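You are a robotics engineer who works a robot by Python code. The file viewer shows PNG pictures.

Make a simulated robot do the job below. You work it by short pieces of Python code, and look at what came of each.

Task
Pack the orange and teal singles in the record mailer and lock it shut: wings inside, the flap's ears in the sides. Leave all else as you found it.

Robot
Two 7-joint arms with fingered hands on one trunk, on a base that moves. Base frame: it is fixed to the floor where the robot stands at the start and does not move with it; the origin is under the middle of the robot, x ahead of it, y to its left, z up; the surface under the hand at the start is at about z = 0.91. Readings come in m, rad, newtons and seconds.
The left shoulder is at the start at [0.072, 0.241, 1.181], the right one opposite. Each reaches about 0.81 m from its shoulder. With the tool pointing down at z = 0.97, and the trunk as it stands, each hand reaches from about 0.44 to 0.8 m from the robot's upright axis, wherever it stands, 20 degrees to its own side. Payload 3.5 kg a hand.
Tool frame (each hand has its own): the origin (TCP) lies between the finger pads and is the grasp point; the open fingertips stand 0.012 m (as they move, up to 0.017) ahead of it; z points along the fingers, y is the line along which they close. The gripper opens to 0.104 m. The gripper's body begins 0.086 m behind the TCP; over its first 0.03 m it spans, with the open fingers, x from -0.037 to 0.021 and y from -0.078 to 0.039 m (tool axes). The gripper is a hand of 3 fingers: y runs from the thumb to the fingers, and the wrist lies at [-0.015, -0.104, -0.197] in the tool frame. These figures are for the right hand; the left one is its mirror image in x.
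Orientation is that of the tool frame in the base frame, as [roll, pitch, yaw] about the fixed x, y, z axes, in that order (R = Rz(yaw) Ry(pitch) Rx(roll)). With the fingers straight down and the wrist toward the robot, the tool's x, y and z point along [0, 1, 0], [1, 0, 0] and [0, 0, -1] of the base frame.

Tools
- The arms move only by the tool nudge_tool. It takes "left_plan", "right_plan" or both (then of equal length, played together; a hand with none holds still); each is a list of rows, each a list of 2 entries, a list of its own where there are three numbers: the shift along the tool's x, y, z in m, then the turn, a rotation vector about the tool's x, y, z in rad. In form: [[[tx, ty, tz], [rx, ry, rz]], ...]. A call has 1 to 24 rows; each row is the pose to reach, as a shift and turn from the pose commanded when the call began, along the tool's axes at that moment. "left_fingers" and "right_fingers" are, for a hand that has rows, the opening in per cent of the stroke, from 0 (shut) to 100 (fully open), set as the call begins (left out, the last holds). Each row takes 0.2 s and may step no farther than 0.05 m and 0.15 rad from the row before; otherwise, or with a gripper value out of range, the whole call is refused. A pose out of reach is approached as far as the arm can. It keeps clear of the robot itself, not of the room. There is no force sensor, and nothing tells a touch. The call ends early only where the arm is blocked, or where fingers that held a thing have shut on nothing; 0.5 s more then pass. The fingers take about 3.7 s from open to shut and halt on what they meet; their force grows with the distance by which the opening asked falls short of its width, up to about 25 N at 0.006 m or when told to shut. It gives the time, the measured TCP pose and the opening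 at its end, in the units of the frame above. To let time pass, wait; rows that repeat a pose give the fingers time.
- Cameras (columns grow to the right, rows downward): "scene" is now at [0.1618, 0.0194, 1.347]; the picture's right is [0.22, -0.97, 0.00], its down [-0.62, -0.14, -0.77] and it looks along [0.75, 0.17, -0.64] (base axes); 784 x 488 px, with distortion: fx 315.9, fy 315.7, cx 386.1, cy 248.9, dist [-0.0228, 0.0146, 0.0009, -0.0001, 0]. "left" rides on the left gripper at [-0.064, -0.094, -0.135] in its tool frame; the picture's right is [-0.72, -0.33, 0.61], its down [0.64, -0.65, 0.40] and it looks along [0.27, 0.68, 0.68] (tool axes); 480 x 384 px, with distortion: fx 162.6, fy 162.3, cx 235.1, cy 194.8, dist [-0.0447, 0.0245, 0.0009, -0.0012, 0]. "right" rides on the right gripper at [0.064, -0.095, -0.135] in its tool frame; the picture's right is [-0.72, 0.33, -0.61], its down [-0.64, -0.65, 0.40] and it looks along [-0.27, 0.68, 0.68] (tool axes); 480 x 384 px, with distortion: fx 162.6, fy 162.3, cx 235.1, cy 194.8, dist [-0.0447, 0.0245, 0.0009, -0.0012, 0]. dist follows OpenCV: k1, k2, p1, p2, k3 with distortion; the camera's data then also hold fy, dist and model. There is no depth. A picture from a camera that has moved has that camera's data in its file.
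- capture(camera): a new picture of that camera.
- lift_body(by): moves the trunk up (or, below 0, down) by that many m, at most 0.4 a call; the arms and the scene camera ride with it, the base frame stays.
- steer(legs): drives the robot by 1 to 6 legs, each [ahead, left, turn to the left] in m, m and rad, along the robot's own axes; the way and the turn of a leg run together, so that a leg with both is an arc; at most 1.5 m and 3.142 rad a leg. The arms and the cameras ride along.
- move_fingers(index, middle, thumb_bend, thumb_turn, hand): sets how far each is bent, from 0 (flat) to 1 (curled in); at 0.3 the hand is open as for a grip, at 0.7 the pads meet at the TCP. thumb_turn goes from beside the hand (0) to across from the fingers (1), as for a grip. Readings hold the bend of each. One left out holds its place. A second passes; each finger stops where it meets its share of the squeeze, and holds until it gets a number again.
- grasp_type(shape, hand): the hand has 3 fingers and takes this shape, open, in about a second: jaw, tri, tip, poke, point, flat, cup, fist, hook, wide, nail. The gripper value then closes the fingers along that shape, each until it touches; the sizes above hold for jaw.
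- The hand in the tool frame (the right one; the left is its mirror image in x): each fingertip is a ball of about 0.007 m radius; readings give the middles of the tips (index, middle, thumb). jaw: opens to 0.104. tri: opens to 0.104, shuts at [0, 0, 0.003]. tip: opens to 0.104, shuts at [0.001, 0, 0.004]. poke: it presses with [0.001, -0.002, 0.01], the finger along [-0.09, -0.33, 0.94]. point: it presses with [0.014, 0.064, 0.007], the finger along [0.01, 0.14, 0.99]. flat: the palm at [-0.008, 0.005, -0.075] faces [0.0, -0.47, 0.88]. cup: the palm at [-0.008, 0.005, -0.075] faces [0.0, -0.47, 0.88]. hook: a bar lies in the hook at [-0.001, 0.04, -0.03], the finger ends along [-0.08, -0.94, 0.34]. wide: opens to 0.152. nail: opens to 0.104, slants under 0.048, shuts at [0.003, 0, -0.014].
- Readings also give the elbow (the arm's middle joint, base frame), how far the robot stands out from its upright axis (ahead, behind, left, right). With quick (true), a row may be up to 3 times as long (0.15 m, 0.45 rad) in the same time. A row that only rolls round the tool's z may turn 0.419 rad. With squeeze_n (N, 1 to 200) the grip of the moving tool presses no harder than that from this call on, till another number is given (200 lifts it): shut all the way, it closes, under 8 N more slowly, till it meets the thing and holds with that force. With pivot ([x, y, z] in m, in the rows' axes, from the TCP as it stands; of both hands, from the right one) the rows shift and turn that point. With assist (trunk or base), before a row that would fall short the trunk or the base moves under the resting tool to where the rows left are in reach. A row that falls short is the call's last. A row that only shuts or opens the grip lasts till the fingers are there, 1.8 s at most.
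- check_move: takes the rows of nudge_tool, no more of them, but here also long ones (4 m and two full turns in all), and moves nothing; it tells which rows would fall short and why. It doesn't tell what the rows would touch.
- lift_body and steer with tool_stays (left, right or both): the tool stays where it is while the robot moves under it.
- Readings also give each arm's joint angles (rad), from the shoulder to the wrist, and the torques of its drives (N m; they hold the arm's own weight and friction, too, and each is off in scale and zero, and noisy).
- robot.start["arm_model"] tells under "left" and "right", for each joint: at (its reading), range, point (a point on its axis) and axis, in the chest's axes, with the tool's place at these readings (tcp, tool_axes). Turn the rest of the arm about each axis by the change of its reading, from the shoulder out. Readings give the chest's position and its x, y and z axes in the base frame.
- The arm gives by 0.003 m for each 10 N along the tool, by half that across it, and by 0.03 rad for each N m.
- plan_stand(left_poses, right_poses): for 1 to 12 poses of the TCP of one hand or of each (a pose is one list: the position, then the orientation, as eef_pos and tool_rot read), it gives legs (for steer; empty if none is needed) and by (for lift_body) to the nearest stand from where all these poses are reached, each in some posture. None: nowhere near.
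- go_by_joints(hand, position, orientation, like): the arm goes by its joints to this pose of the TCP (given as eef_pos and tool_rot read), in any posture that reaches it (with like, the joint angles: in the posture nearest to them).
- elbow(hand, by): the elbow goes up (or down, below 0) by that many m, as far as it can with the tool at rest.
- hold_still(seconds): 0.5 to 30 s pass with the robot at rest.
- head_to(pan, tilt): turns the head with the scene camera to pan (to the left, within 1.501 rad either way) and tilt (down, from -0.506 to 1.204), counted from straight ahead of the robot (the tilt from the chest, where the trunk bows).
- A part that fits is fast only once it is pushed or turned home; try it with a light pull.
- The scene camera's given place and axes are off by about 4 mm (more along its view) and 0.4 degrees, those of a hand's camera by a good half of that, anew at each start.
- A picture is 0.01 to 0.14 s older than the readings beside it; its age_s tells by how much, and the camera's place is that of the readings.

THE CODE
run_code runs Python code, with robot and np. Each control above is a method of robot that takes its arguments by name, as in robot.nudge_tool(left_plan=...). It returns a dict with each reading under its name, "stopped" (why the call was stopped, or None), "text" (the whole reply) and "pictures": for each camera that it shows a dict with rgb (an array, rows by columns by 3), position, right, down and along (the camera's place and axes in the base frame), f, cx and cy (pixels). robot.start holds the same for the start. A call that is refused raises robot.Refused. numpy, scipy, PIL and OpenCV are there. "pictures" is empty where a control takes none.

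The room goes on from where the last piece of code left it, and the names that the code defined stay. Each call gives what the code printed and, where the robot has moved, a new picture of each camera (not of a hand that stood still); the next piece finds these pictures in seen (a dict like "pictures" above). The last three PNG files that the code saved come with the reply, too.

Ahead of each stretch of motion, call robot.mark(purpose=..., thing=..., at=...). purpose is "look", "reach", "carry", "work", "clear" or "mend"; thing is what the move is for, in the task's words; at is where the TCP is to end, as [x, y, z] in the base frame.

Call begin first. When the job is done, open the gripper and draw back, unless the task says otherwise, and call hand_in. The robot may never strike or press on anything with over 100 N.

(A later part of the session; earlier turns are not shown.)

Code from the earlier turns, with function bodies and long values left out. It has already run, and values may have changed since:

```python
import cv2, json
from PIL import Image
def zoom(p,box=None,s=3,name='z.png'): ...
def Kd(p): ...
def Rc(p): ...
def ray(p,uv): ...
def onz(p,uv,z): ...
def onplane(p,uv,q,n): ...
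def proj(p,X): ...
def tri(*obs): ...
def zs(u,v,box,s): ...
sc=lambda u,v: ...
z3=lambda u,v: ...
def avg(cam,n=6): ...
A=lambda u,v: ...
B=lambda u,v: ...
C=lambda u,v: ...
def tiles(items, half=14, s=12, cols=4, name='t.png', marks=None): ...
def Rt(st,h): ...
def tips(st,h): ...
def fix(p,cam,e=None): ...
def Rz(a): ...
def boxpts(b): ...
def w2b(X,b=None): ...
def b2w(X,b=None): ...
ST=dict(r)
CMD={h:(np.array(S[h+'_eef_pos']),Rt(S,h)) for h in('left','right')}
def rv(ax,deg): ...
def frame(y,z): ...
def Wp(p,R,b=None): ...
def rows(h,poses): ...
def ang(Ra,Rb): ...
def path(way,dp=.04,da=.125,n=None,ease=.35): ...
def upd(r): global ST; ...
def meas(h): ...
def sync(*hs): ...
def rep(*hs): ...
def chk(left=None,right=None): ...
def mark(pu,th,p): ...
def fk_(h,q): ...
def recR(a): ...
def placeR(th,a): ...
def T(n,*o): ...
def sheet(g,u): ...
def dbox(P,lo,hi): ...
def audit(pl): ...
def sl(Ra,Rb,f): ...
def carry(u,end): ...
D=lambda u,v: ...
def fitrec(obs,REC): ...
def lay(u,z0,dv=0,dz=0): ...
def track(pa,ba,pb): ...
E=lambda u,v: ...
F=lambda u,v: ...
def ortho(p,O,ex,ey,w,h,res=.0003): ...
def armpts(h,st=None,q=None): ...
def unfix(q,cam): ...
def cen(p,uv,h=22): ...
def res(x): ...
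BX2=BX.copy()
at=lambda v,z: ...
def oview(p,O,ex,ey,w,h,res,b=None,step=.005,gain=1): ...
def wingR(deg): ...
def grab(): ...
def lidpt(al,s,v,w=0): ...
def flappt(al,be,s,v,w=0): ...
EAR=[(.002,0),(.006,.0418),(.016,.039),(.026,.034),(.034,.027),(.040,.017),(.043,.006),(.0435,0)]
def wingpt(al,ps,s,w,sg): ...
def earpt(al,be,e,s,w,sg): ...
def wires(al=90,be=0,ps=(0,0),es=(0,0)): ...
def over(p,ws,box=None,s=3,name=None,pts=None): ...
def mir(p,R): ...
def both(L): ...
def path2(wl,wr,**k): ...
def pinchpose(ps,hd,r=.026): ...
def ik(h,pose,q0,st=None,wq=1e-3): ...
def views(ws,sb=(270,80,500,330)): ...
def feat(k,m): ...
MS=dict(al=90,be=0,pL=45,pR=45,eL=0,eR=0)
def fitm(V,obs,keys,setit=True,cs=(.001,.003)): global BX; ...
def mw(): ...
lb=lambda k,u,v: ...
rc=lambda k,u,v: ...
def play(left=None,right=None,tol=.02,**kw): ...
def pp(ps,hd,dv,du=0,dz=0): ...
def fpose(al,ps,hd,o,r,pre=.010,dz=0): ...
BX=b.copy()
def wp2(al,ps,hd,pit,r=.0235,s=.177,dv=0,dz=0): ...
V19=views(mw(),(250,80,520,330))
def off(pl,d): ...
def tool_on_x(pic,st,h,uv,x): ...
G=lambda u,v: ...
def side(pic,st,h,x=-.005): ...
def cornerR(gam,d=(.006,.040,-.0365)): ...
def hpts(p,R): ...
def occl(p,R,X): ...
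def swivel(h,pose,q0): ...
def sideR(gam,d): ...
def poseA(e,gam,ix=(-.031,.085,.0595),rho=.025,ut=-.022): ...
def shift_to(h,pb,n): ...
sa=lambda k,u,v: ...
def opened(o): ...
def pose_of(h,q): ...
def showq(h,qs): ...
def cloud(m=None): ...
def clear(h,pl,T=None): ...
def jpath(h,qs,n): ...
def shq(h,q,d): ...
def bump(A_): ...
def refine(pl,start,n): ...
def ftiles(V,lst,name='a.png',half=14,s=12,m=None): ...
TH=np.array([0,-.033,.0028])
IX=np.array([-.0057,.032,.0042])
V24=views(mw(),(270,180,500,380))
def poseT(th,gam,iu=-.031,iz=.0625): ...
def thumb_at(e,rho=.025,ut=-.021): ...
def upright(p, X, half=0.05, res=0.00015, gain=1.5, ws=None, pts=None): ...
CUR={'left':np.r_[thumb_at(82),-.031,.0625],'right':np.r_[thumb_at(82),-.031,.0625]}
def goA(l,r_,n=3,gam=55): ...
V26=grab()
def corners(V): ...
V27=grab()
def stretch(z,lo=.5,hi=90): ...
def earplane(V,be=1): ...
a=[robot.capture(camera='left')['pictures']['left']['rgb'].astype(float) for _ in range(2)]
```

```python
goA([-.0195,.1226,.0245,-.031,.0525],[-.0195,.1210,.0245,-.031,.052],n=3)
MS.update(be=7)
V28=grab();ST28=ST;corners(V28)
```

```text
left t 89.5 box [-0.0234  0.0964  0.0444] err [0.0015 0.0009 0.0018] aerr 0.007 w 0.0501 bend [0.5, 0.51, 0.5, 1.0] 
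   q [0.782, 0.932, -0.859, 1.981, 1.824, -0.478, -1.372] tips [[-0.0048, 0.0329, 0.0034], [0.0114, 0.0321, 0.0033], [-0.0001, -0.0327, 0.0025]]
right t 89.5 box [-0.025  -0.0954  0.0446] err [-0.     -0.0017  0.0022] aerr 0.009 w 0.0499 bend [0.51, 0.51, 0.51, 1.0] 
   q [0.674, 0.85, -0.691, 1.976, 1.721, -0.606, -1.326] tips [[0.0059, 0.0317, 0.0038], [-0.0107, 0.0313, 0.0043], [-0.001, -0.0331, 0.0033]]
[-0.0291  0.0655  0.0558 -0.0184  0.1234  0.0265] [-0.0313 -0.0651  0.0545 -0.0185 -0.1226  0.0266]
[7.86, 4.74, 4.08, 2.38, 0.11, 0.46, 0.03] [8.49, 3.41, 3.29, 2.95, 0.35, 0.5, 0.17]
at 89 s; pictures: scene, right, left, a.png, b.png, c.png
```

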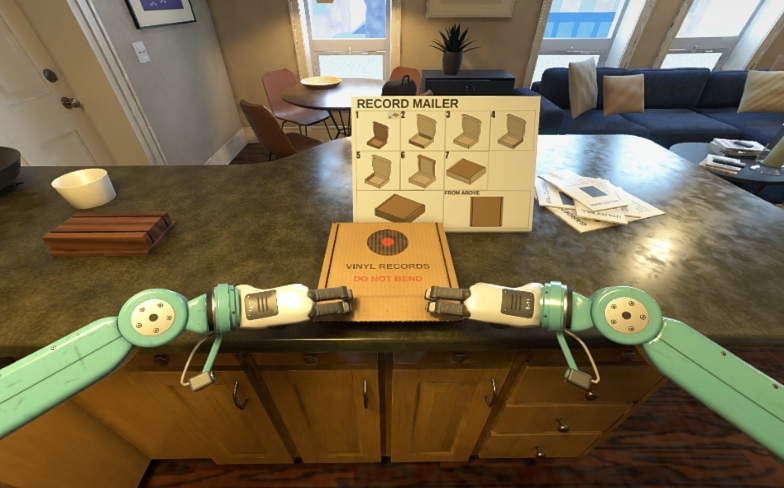

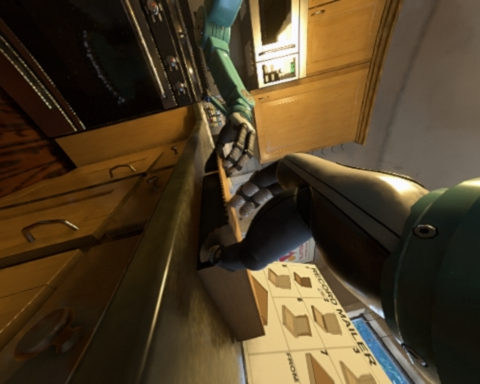

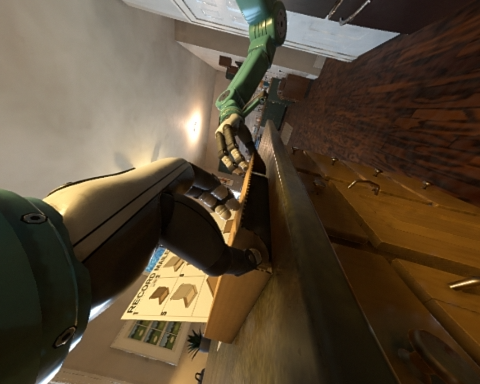

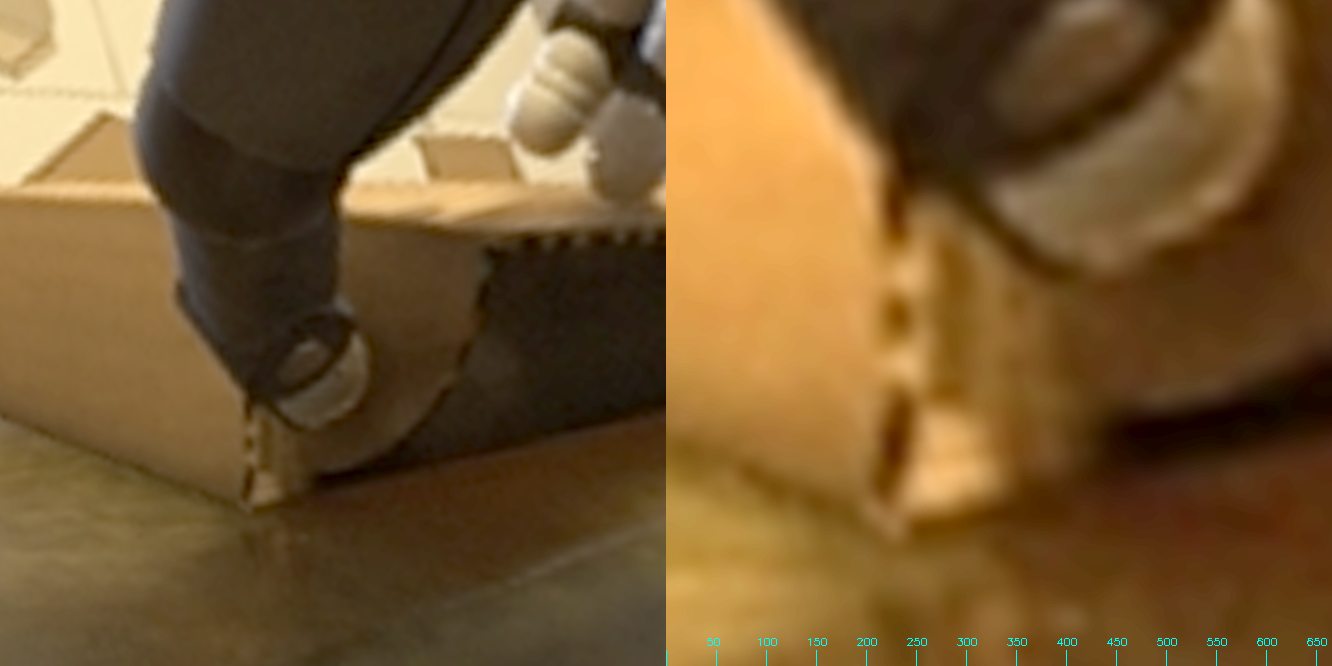

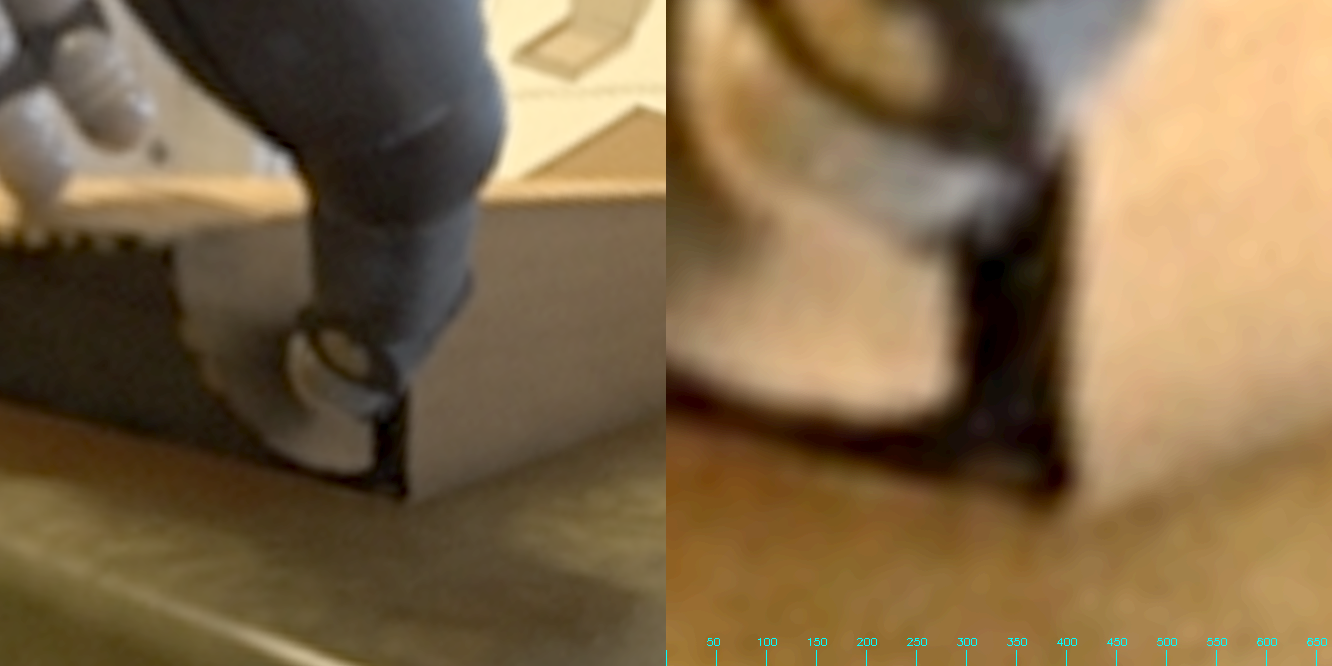

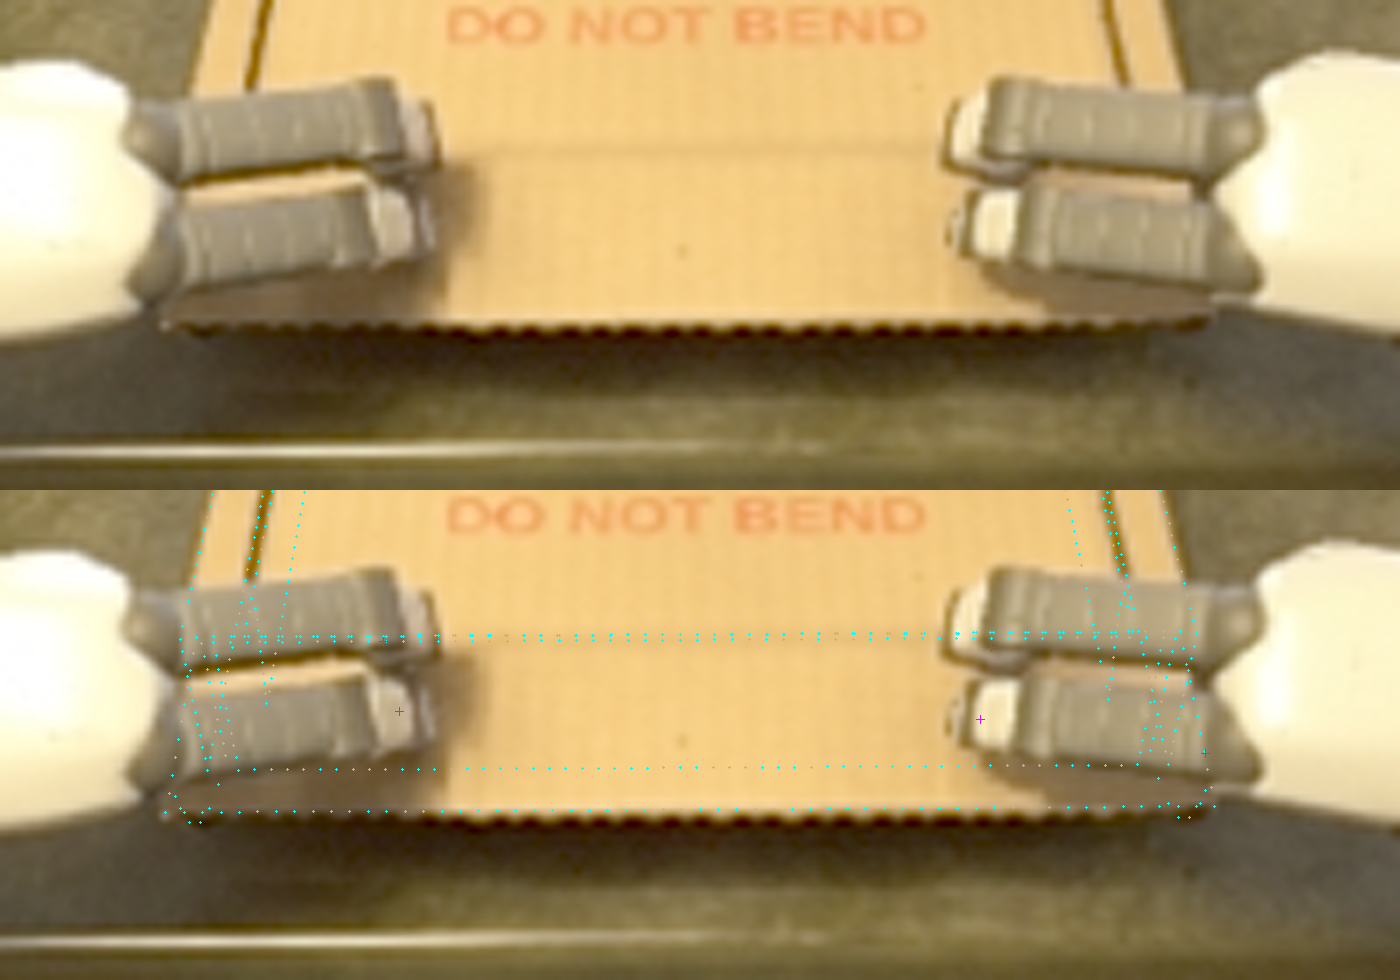

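```python
def grabn(n=6): return {c:fix(avg(c,n),c) for c in('left','right')}
W28=grabn(8)
o=[]
for V,c,sg,al,off_ in((V19,'left',1,84.7,.0014),(V19,'right',-1,84.7,.0014),(V24,'left',1,0,-.0014)):
    bb=BX if V is V24 else None
    if bb is None:
        bb=BX2.copy();bb[:2]=b2w([-.0016,-.0022,0],BX2)[:2];bb[2]+=np.radians(.56)
    O=flappt(al,0,-.005,sg*.105,off_);ex=flappt(al,0,1,0)-flappt(al,0,0,0)
    im=np.ascontiguousarray(ortho(V[c],b2w(O,bb),Rz(bb[2])@ex,Rz(bb[2])@[0,sg,0],.06,.06,.00014))
    for s in np.arange(0,.051,.01):
        for w in np.arange(0,.051,.01): cv2.circle(im,(int((s+.005)/.00014),int((w+.0103)/.00014)),2,(0,255,255),-1)
    for s,w in EAR: cv2.circle(im,(int((s+.005)/.00014),int((w+.0103)/.00014)),2,(0,255,0),-1)
    o.append(im)
Image.fromarray(np.hstack(o)).save('b.png')
def lvl(p,sg):
    z=upright(p,[-.018,sg*.116,.025],half=.03,res=.00009,gain=1)[0][:666,:666].astype(float)
    g=np.log(z.mean(2)+4);a,b=np.percentile(g,[.3,88]);g=np.clip((g-a)/(b-a),0,1)
    ch=(z[...,0]-z[...,1])/(z[...,0]+z[...,1]+8);a,b=np.percentile(ch,[25,99]);ch=np.clip((ch-a)/(b-a),0,1)
    return (255*np.vstack([g,ch])[:,::sg]).astype(np.uint8)
Image.fromarray(np.hstack([lvl(W28['left'],1),lvl(W28['right'],-1)])).save('a.png')
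```

```text
at 89 s; pictures: b.png, a.png
```

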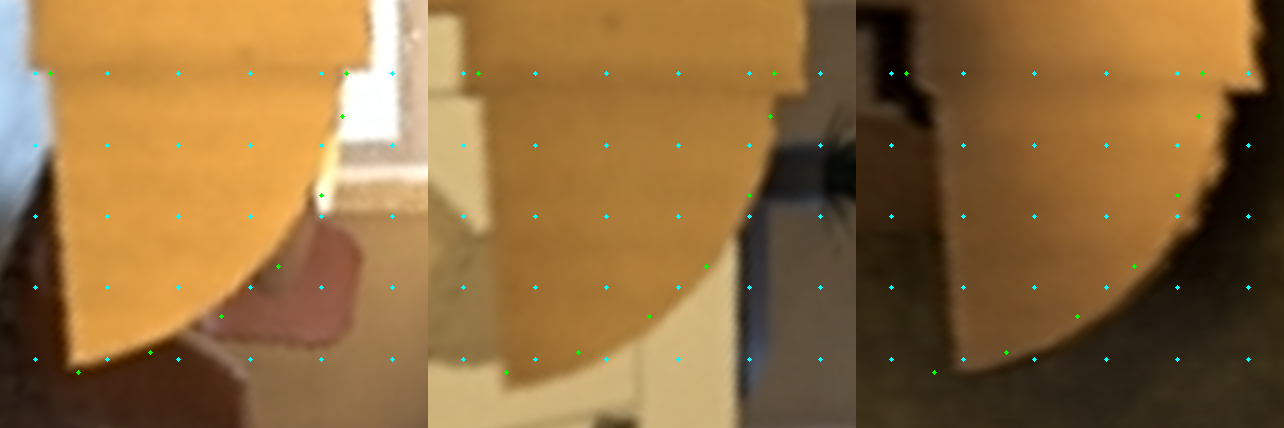

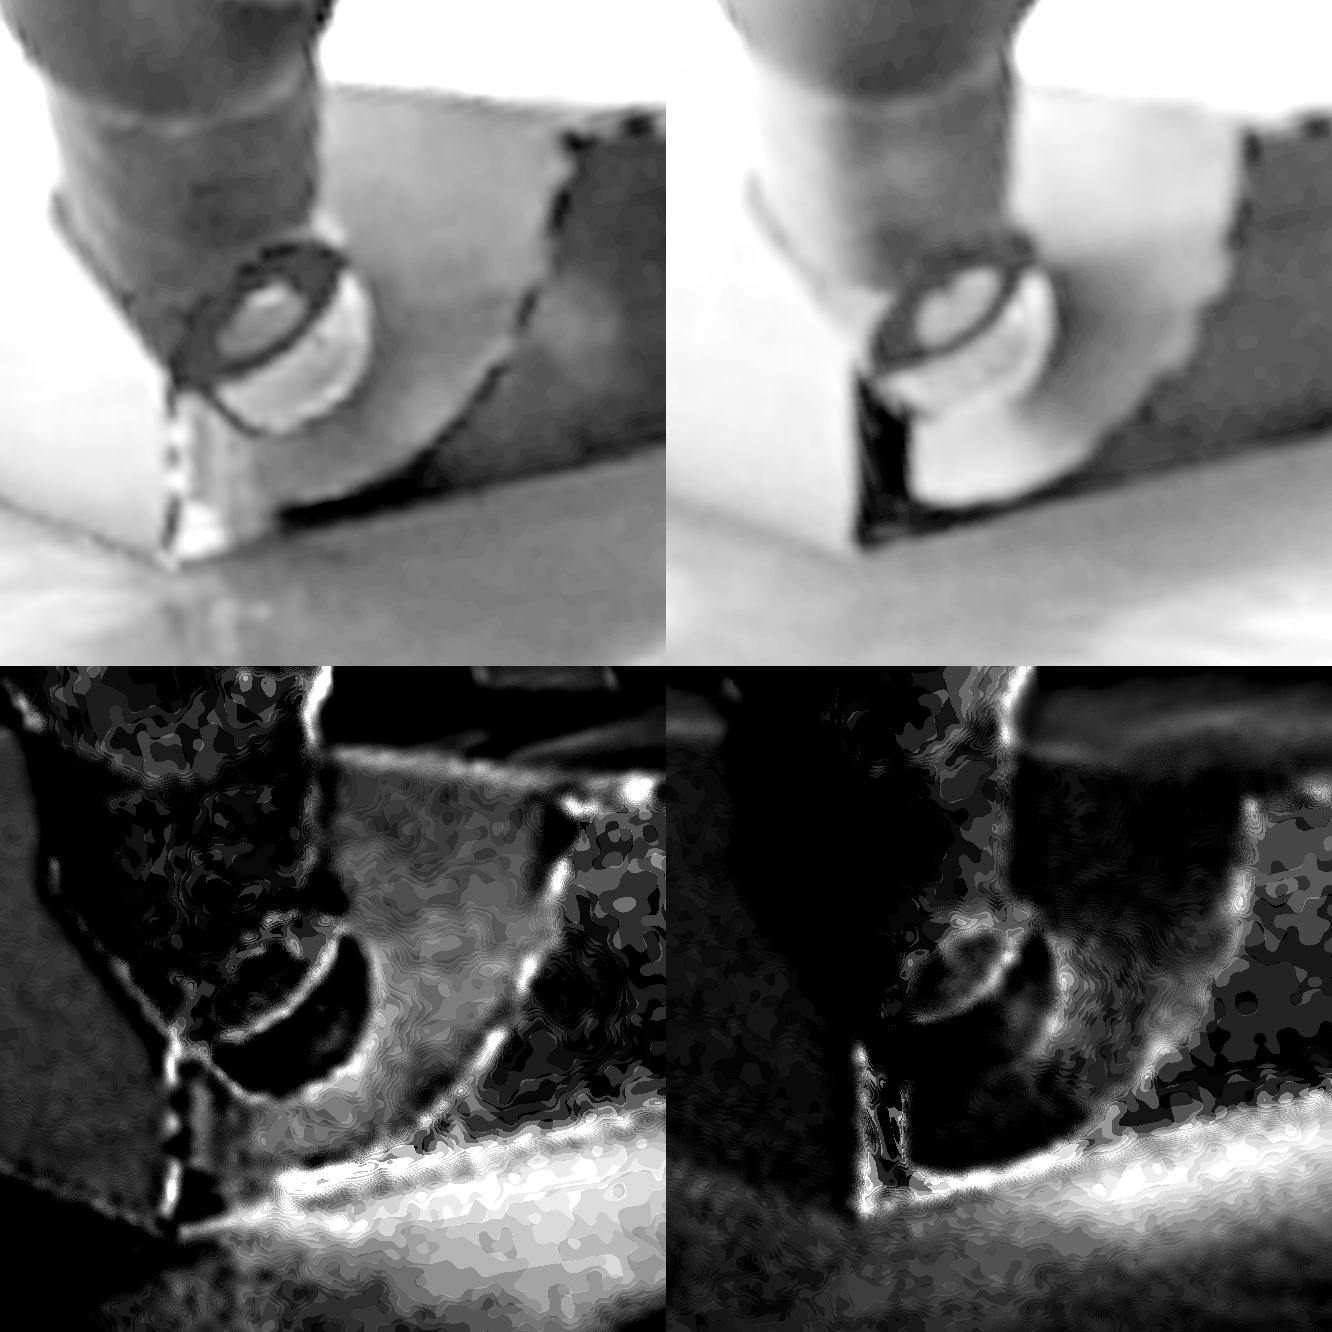

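```python
goA([-.0175,.1229,.0205,-.030,.046],[-.0175,.1211,.0205,-.030,.0455],n=4)
MS.update(be=16)
V29=grab();ST29=ST;corners(V29)
```

```text
left t 90.8 box [-0.024   0.0954  0.0413] err [-0.0005  0.0003  0.0038] aerr 0.011 w 0.05 bend [0.51, 0.51, 0.5, 1.0] 
   q [0.826, 0.935, -0.902, 1.972, 1.815, -0.489, -1.37] tips [[-0.006, 0.0324, 0.0039], [0.0114, 0.0321, 0.0033], [0.0002, -0.0335, 0.0026]]
right t 90.8 box [-0.0256 -0.0938  0.0415] err [-0.0022 -0.0006  0.0043] aerr 0.013 w 0.0502 bend [0.51, 0.51, 0.5, 1.0] 
   q [0.698, 0.845, -0.709, 1.965, 1.7, -0.634, -1.332] tips [[0.0059, 0.0317, 0.0038], [-0.0107, 0.0313, 0.0043], [-0.0004, -0.0325, 0.0013]]
[-0.0309  0.0643  0.0504 -0.018   0.1236  0.0241] [-0.0327 -0.0632  0.0501 -0.0201 -0.1218  0.026 ]
[6.81, 4.39, 3.89, 1.3, -0.14, 0.14, -0.1] [7.02, 4.12, 2.62, 2.37, 0.03, 0.07, 0.2]
at 91 s; pictures: scene, right, a.png, b.png, c.png
```

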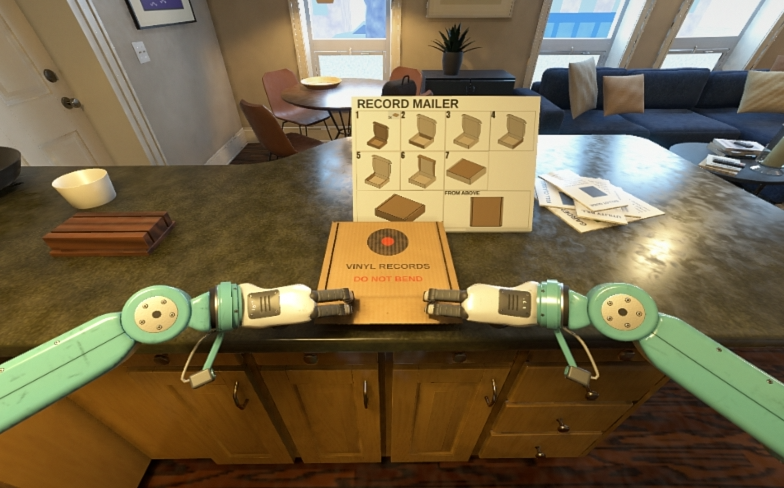

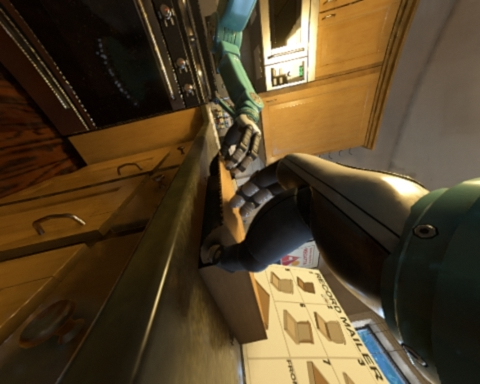

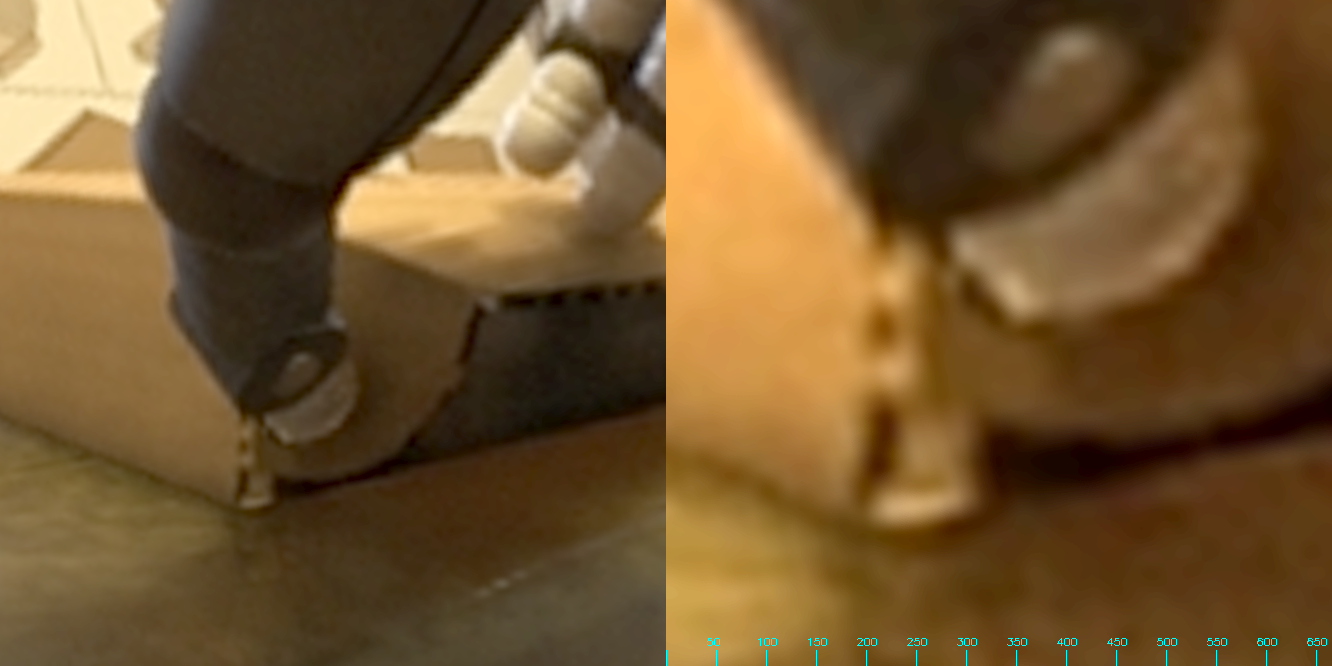

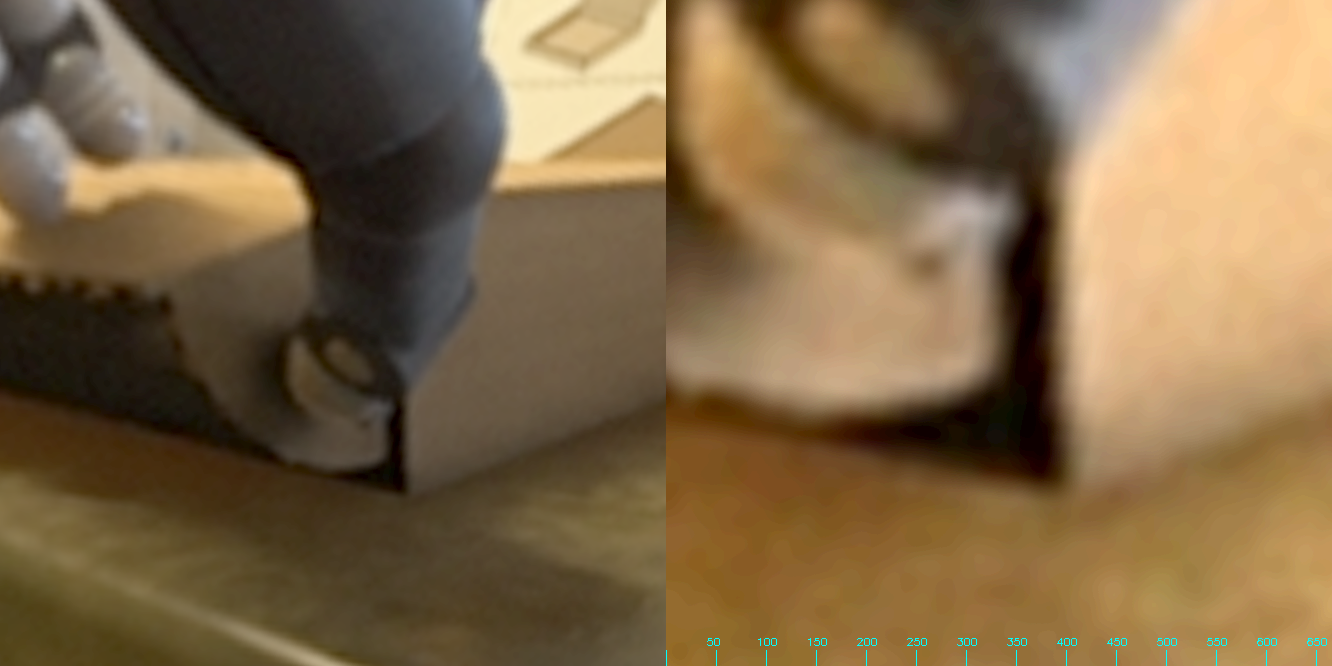

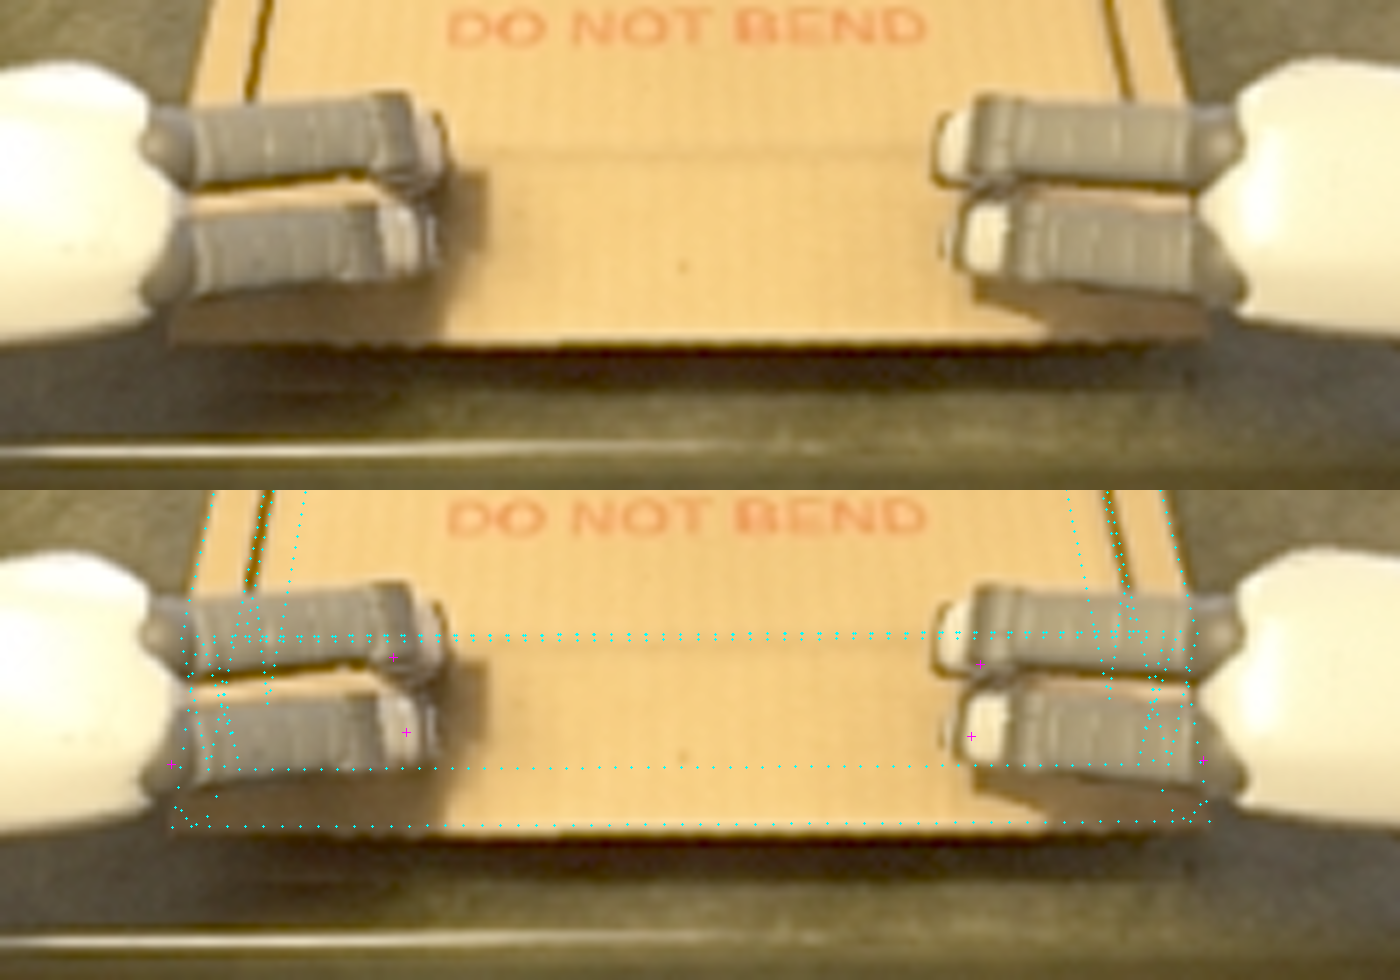

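```python
goA([-.015,.1236,.0175,-.028,.040],[-.015,.122,.0175,-.028,.0395],n=4)
MS.update(be=25)
V30=grab();ST30=ST;corners(V30)
```

```text
left t 92.1 box [-0.0252  0.0962  0.0397] err [-0.004   0.0012  0.0067] aerr 0.016 w 0.0498 bend [0.5, 0.51, 0.52, 1.0] 
   q [0.864, 0.937, -0.934, 1.976, 1.752, -0.513, -1.318] tips [[-0.0058, 0.0336, 0.0039], [0.0114, 0.0321, 0.0033], [0.0002, -0.0335, 0.0026]]
right t 92.1 box [-0.0254 -0.0944  0.0396] err [-0.0043 -0.0011  0.0068] aerr 0.016 w 0.0498 bend [0.51, 0.51, 0.53, 1.0] 
   q [0.735, 0.845, -0.735, 1.967, 1.653, -0.663, -1.293] tips [[0.0059, 0.0317, 0.0038], [-0.0107, 0.0313, 0.0043], [0.0014, -0.0325, 0.0039]]
[-0.0325  0.0637  0.0479 -0.0187  0.1251  0.0238] [-0.0328 -0.0636  0.0468 -0.0196 -0.1217  0.0226]
[5.79, 3.94, 3.08, -0.07, -0.5, -0.07, -0.16] [6.86, 4.1, 1.77, 0.49, -0.52, 0.06, -0.04]
at 92 s; pictures: scene, a.png, b.png, c.png
```

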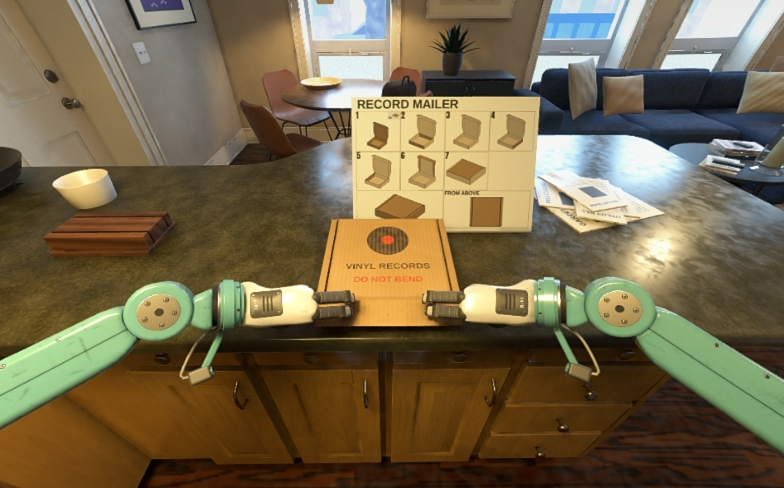

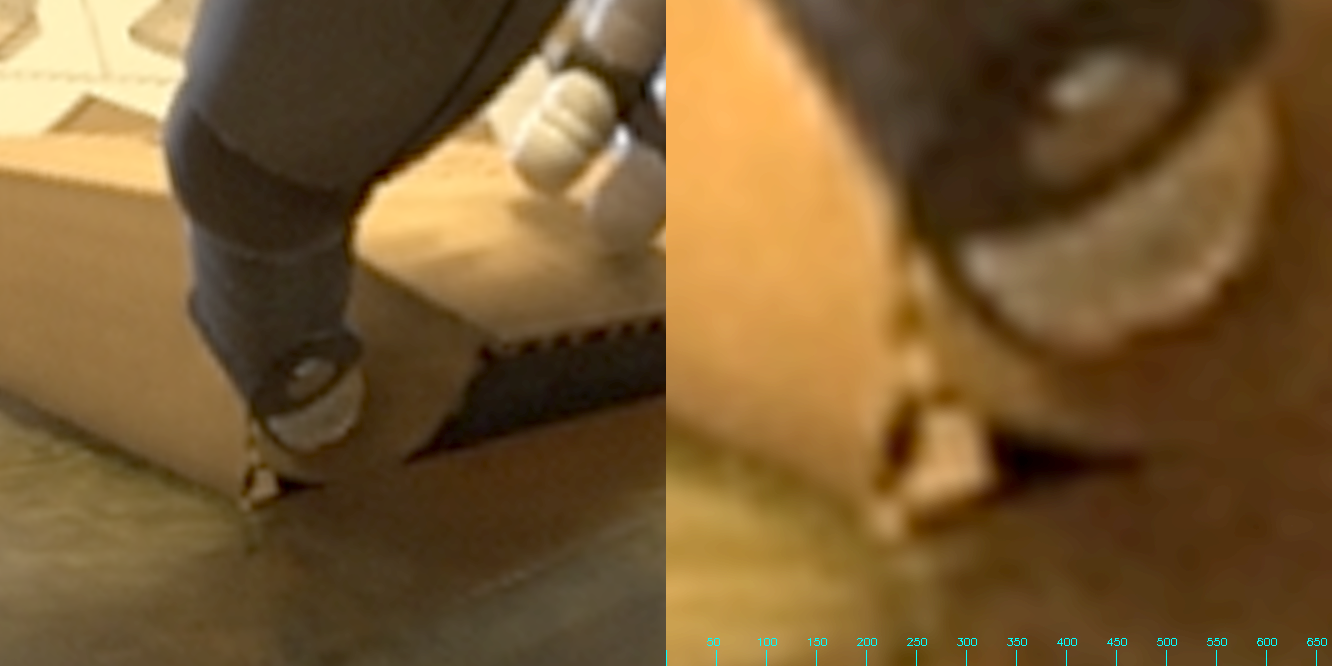

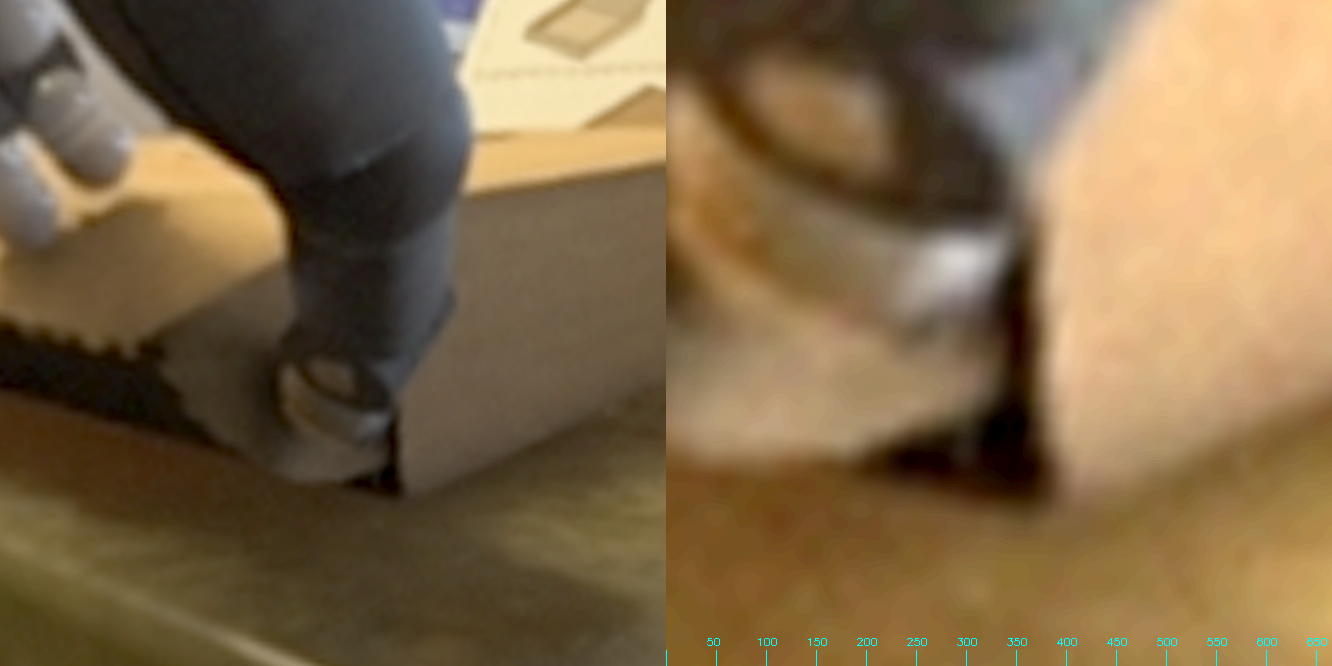

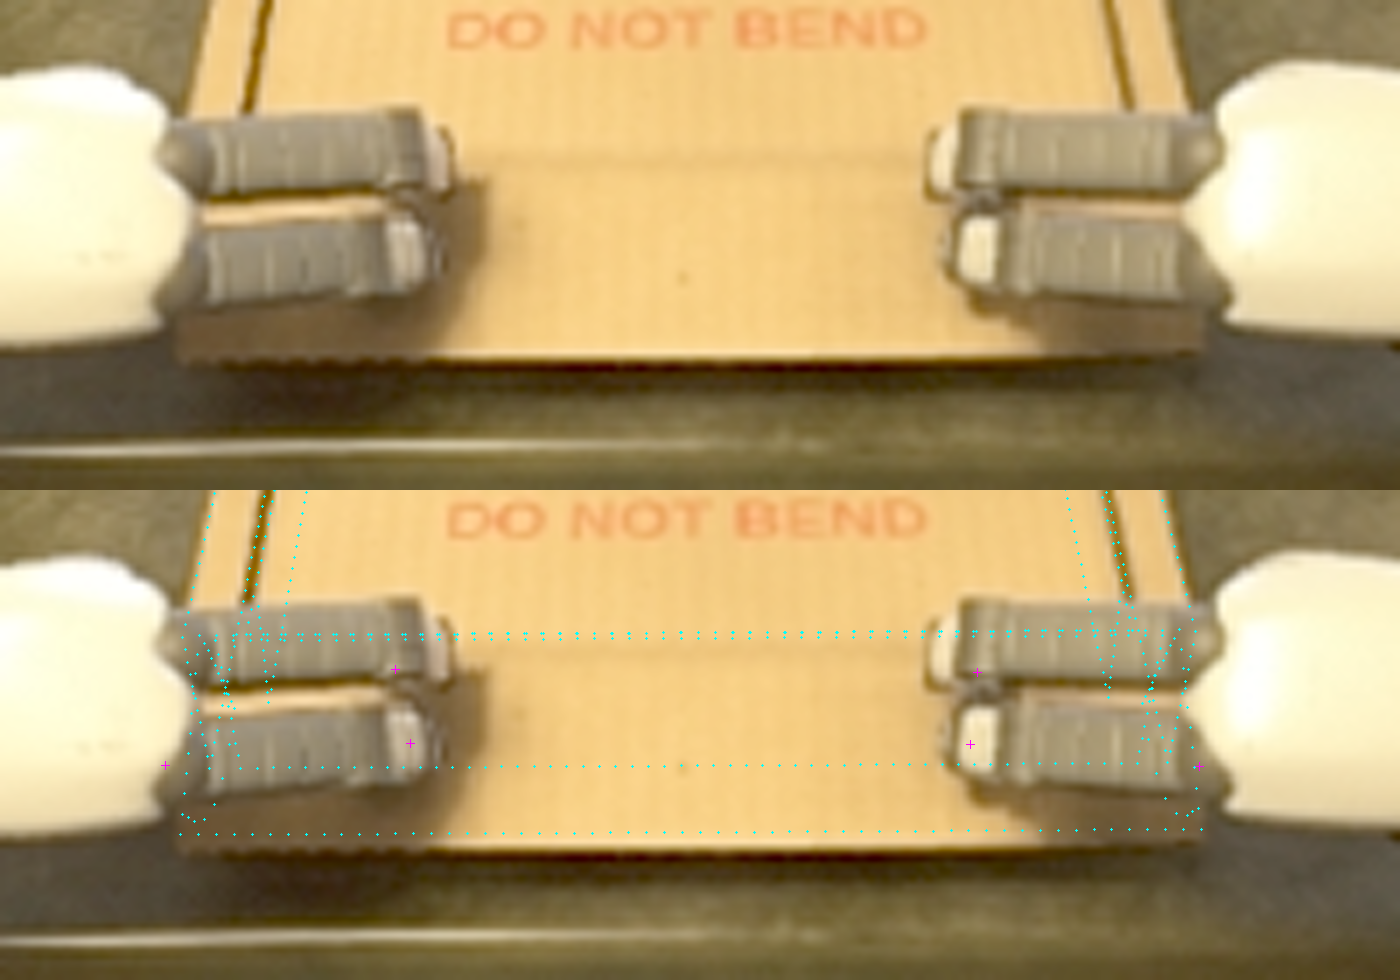

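```python
Rh=sideR(88,(0,1,.0))
ixp=lambda p,R:(np.array(p,float)-R@IX,R)
a=poseT([-.018,.131,.032],55,-.031,.057)
pL=path([CMD['left'],Wp(*a)],n=3)+path([Wp(*a),Wp(*ixp([-.01,.05,.079],sl(a[1],Rh,.55))),Wp(*ixp([.05,-.008,.070],Rh))],n=8)+[Wp(*ixp([.05,-.008,z],Rh)) for z in(.062,.056,.0525)]
t=CUR['right']+[0,.002,-.002,.001,-.0035]
pR=[Wp(*mir(*poseT(a[:3],55,a[3],a[4]))) for a in np.linspace(CUR['right'],t,3)[1:]];CUR['right']=t
pR+=[pR[-1]]*(len(pL)-2)
print(max(ang(a[1],b_[1]) for a,b_ in zip(pL,pL[1:])));print(np.array([w2b(p+R@TH) for p,R in pL]).T)
c_=chk(pL,pR);assert c_.startswith('every'),c_
mark("work","mailer's lid",pL[-1][0])
r=play(pL,pR)
print(w2b(tips(ST,'left')),w2b(tips(ST,'right')));print(ST['left_joint torques'],ST['right_joint torques'])
V31=grab();ST31=ST;corners(V31)
```

```text
0.10818668592768783
[[-0.016  -0.017  -0.018  -0.0185 -0.0167 -0.0127 -0.007   0.0029  0.0205  0.0393  0.05    0.05    0.05    0.05  ]
 [ 0.1261  0.1285  0.131   0.1309  0.1279  0.1223  0.1151  0.1042  0.0864  0.0678  0.0573  0.0573  0.0573  0.0573]
 [ 0.0223  0.0272  0.032   0.0409  0.0522  0.061   0.0661  0.0681  0.0697  0.0702  0.07    0.062   0.056   0.0525]]
left t 95.4 box [0.0532 0.0241 0.062 ] err [ 0.0005 -0.0004  0.0059] aerr 0.008 w 0.049 bend [0.51, 0.51, 0.51, 1.0] 
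   q [1.475, 0.316, -1.166, 1.183, 1.632, -1.237, -0.73] tips [[-0.0063, 0.0326, 0.004], [0.0114, 0.0321, 0.0033], [0.0011, -0.032, 0.0026]]
right t 95.4 box [-0.0236 -0.0939  0.0384] err [-0.0029  0.0009  0.0083] aerr 0.025 w 0.0499 bend [0.5, 0.51, 0.5, 1.0] 
   q [0.744, 0.848, -0.749, 1.979, 1.595, -0.653, -1.234] tips [[0.0056, 0.0318, 0.0044], [-0.0107, 0.0313, 0.0043], [-0.0005, -0.0329, 0.0024]]
[[ 0.0501 -0.009   0.0586]
 [ 0.0677 -0.0069  0.06  ]
 [ 0.0515  0.056   0.0587]] [[-0.0297 -0.0626  0.0448]
 [-0.0165 -0.0652  0.0539]
 [-0.0175 -0.1229  0.0238]]
[10.86, 0.25, 2.4, 0.77, -0.13, -0.09, -0.01] [4.43, 6.2, 1.18, -0.48, -0.79, -0.85, 0.0]
at 95 s; pictures: scene, left, a.png, b.png, c.png
```

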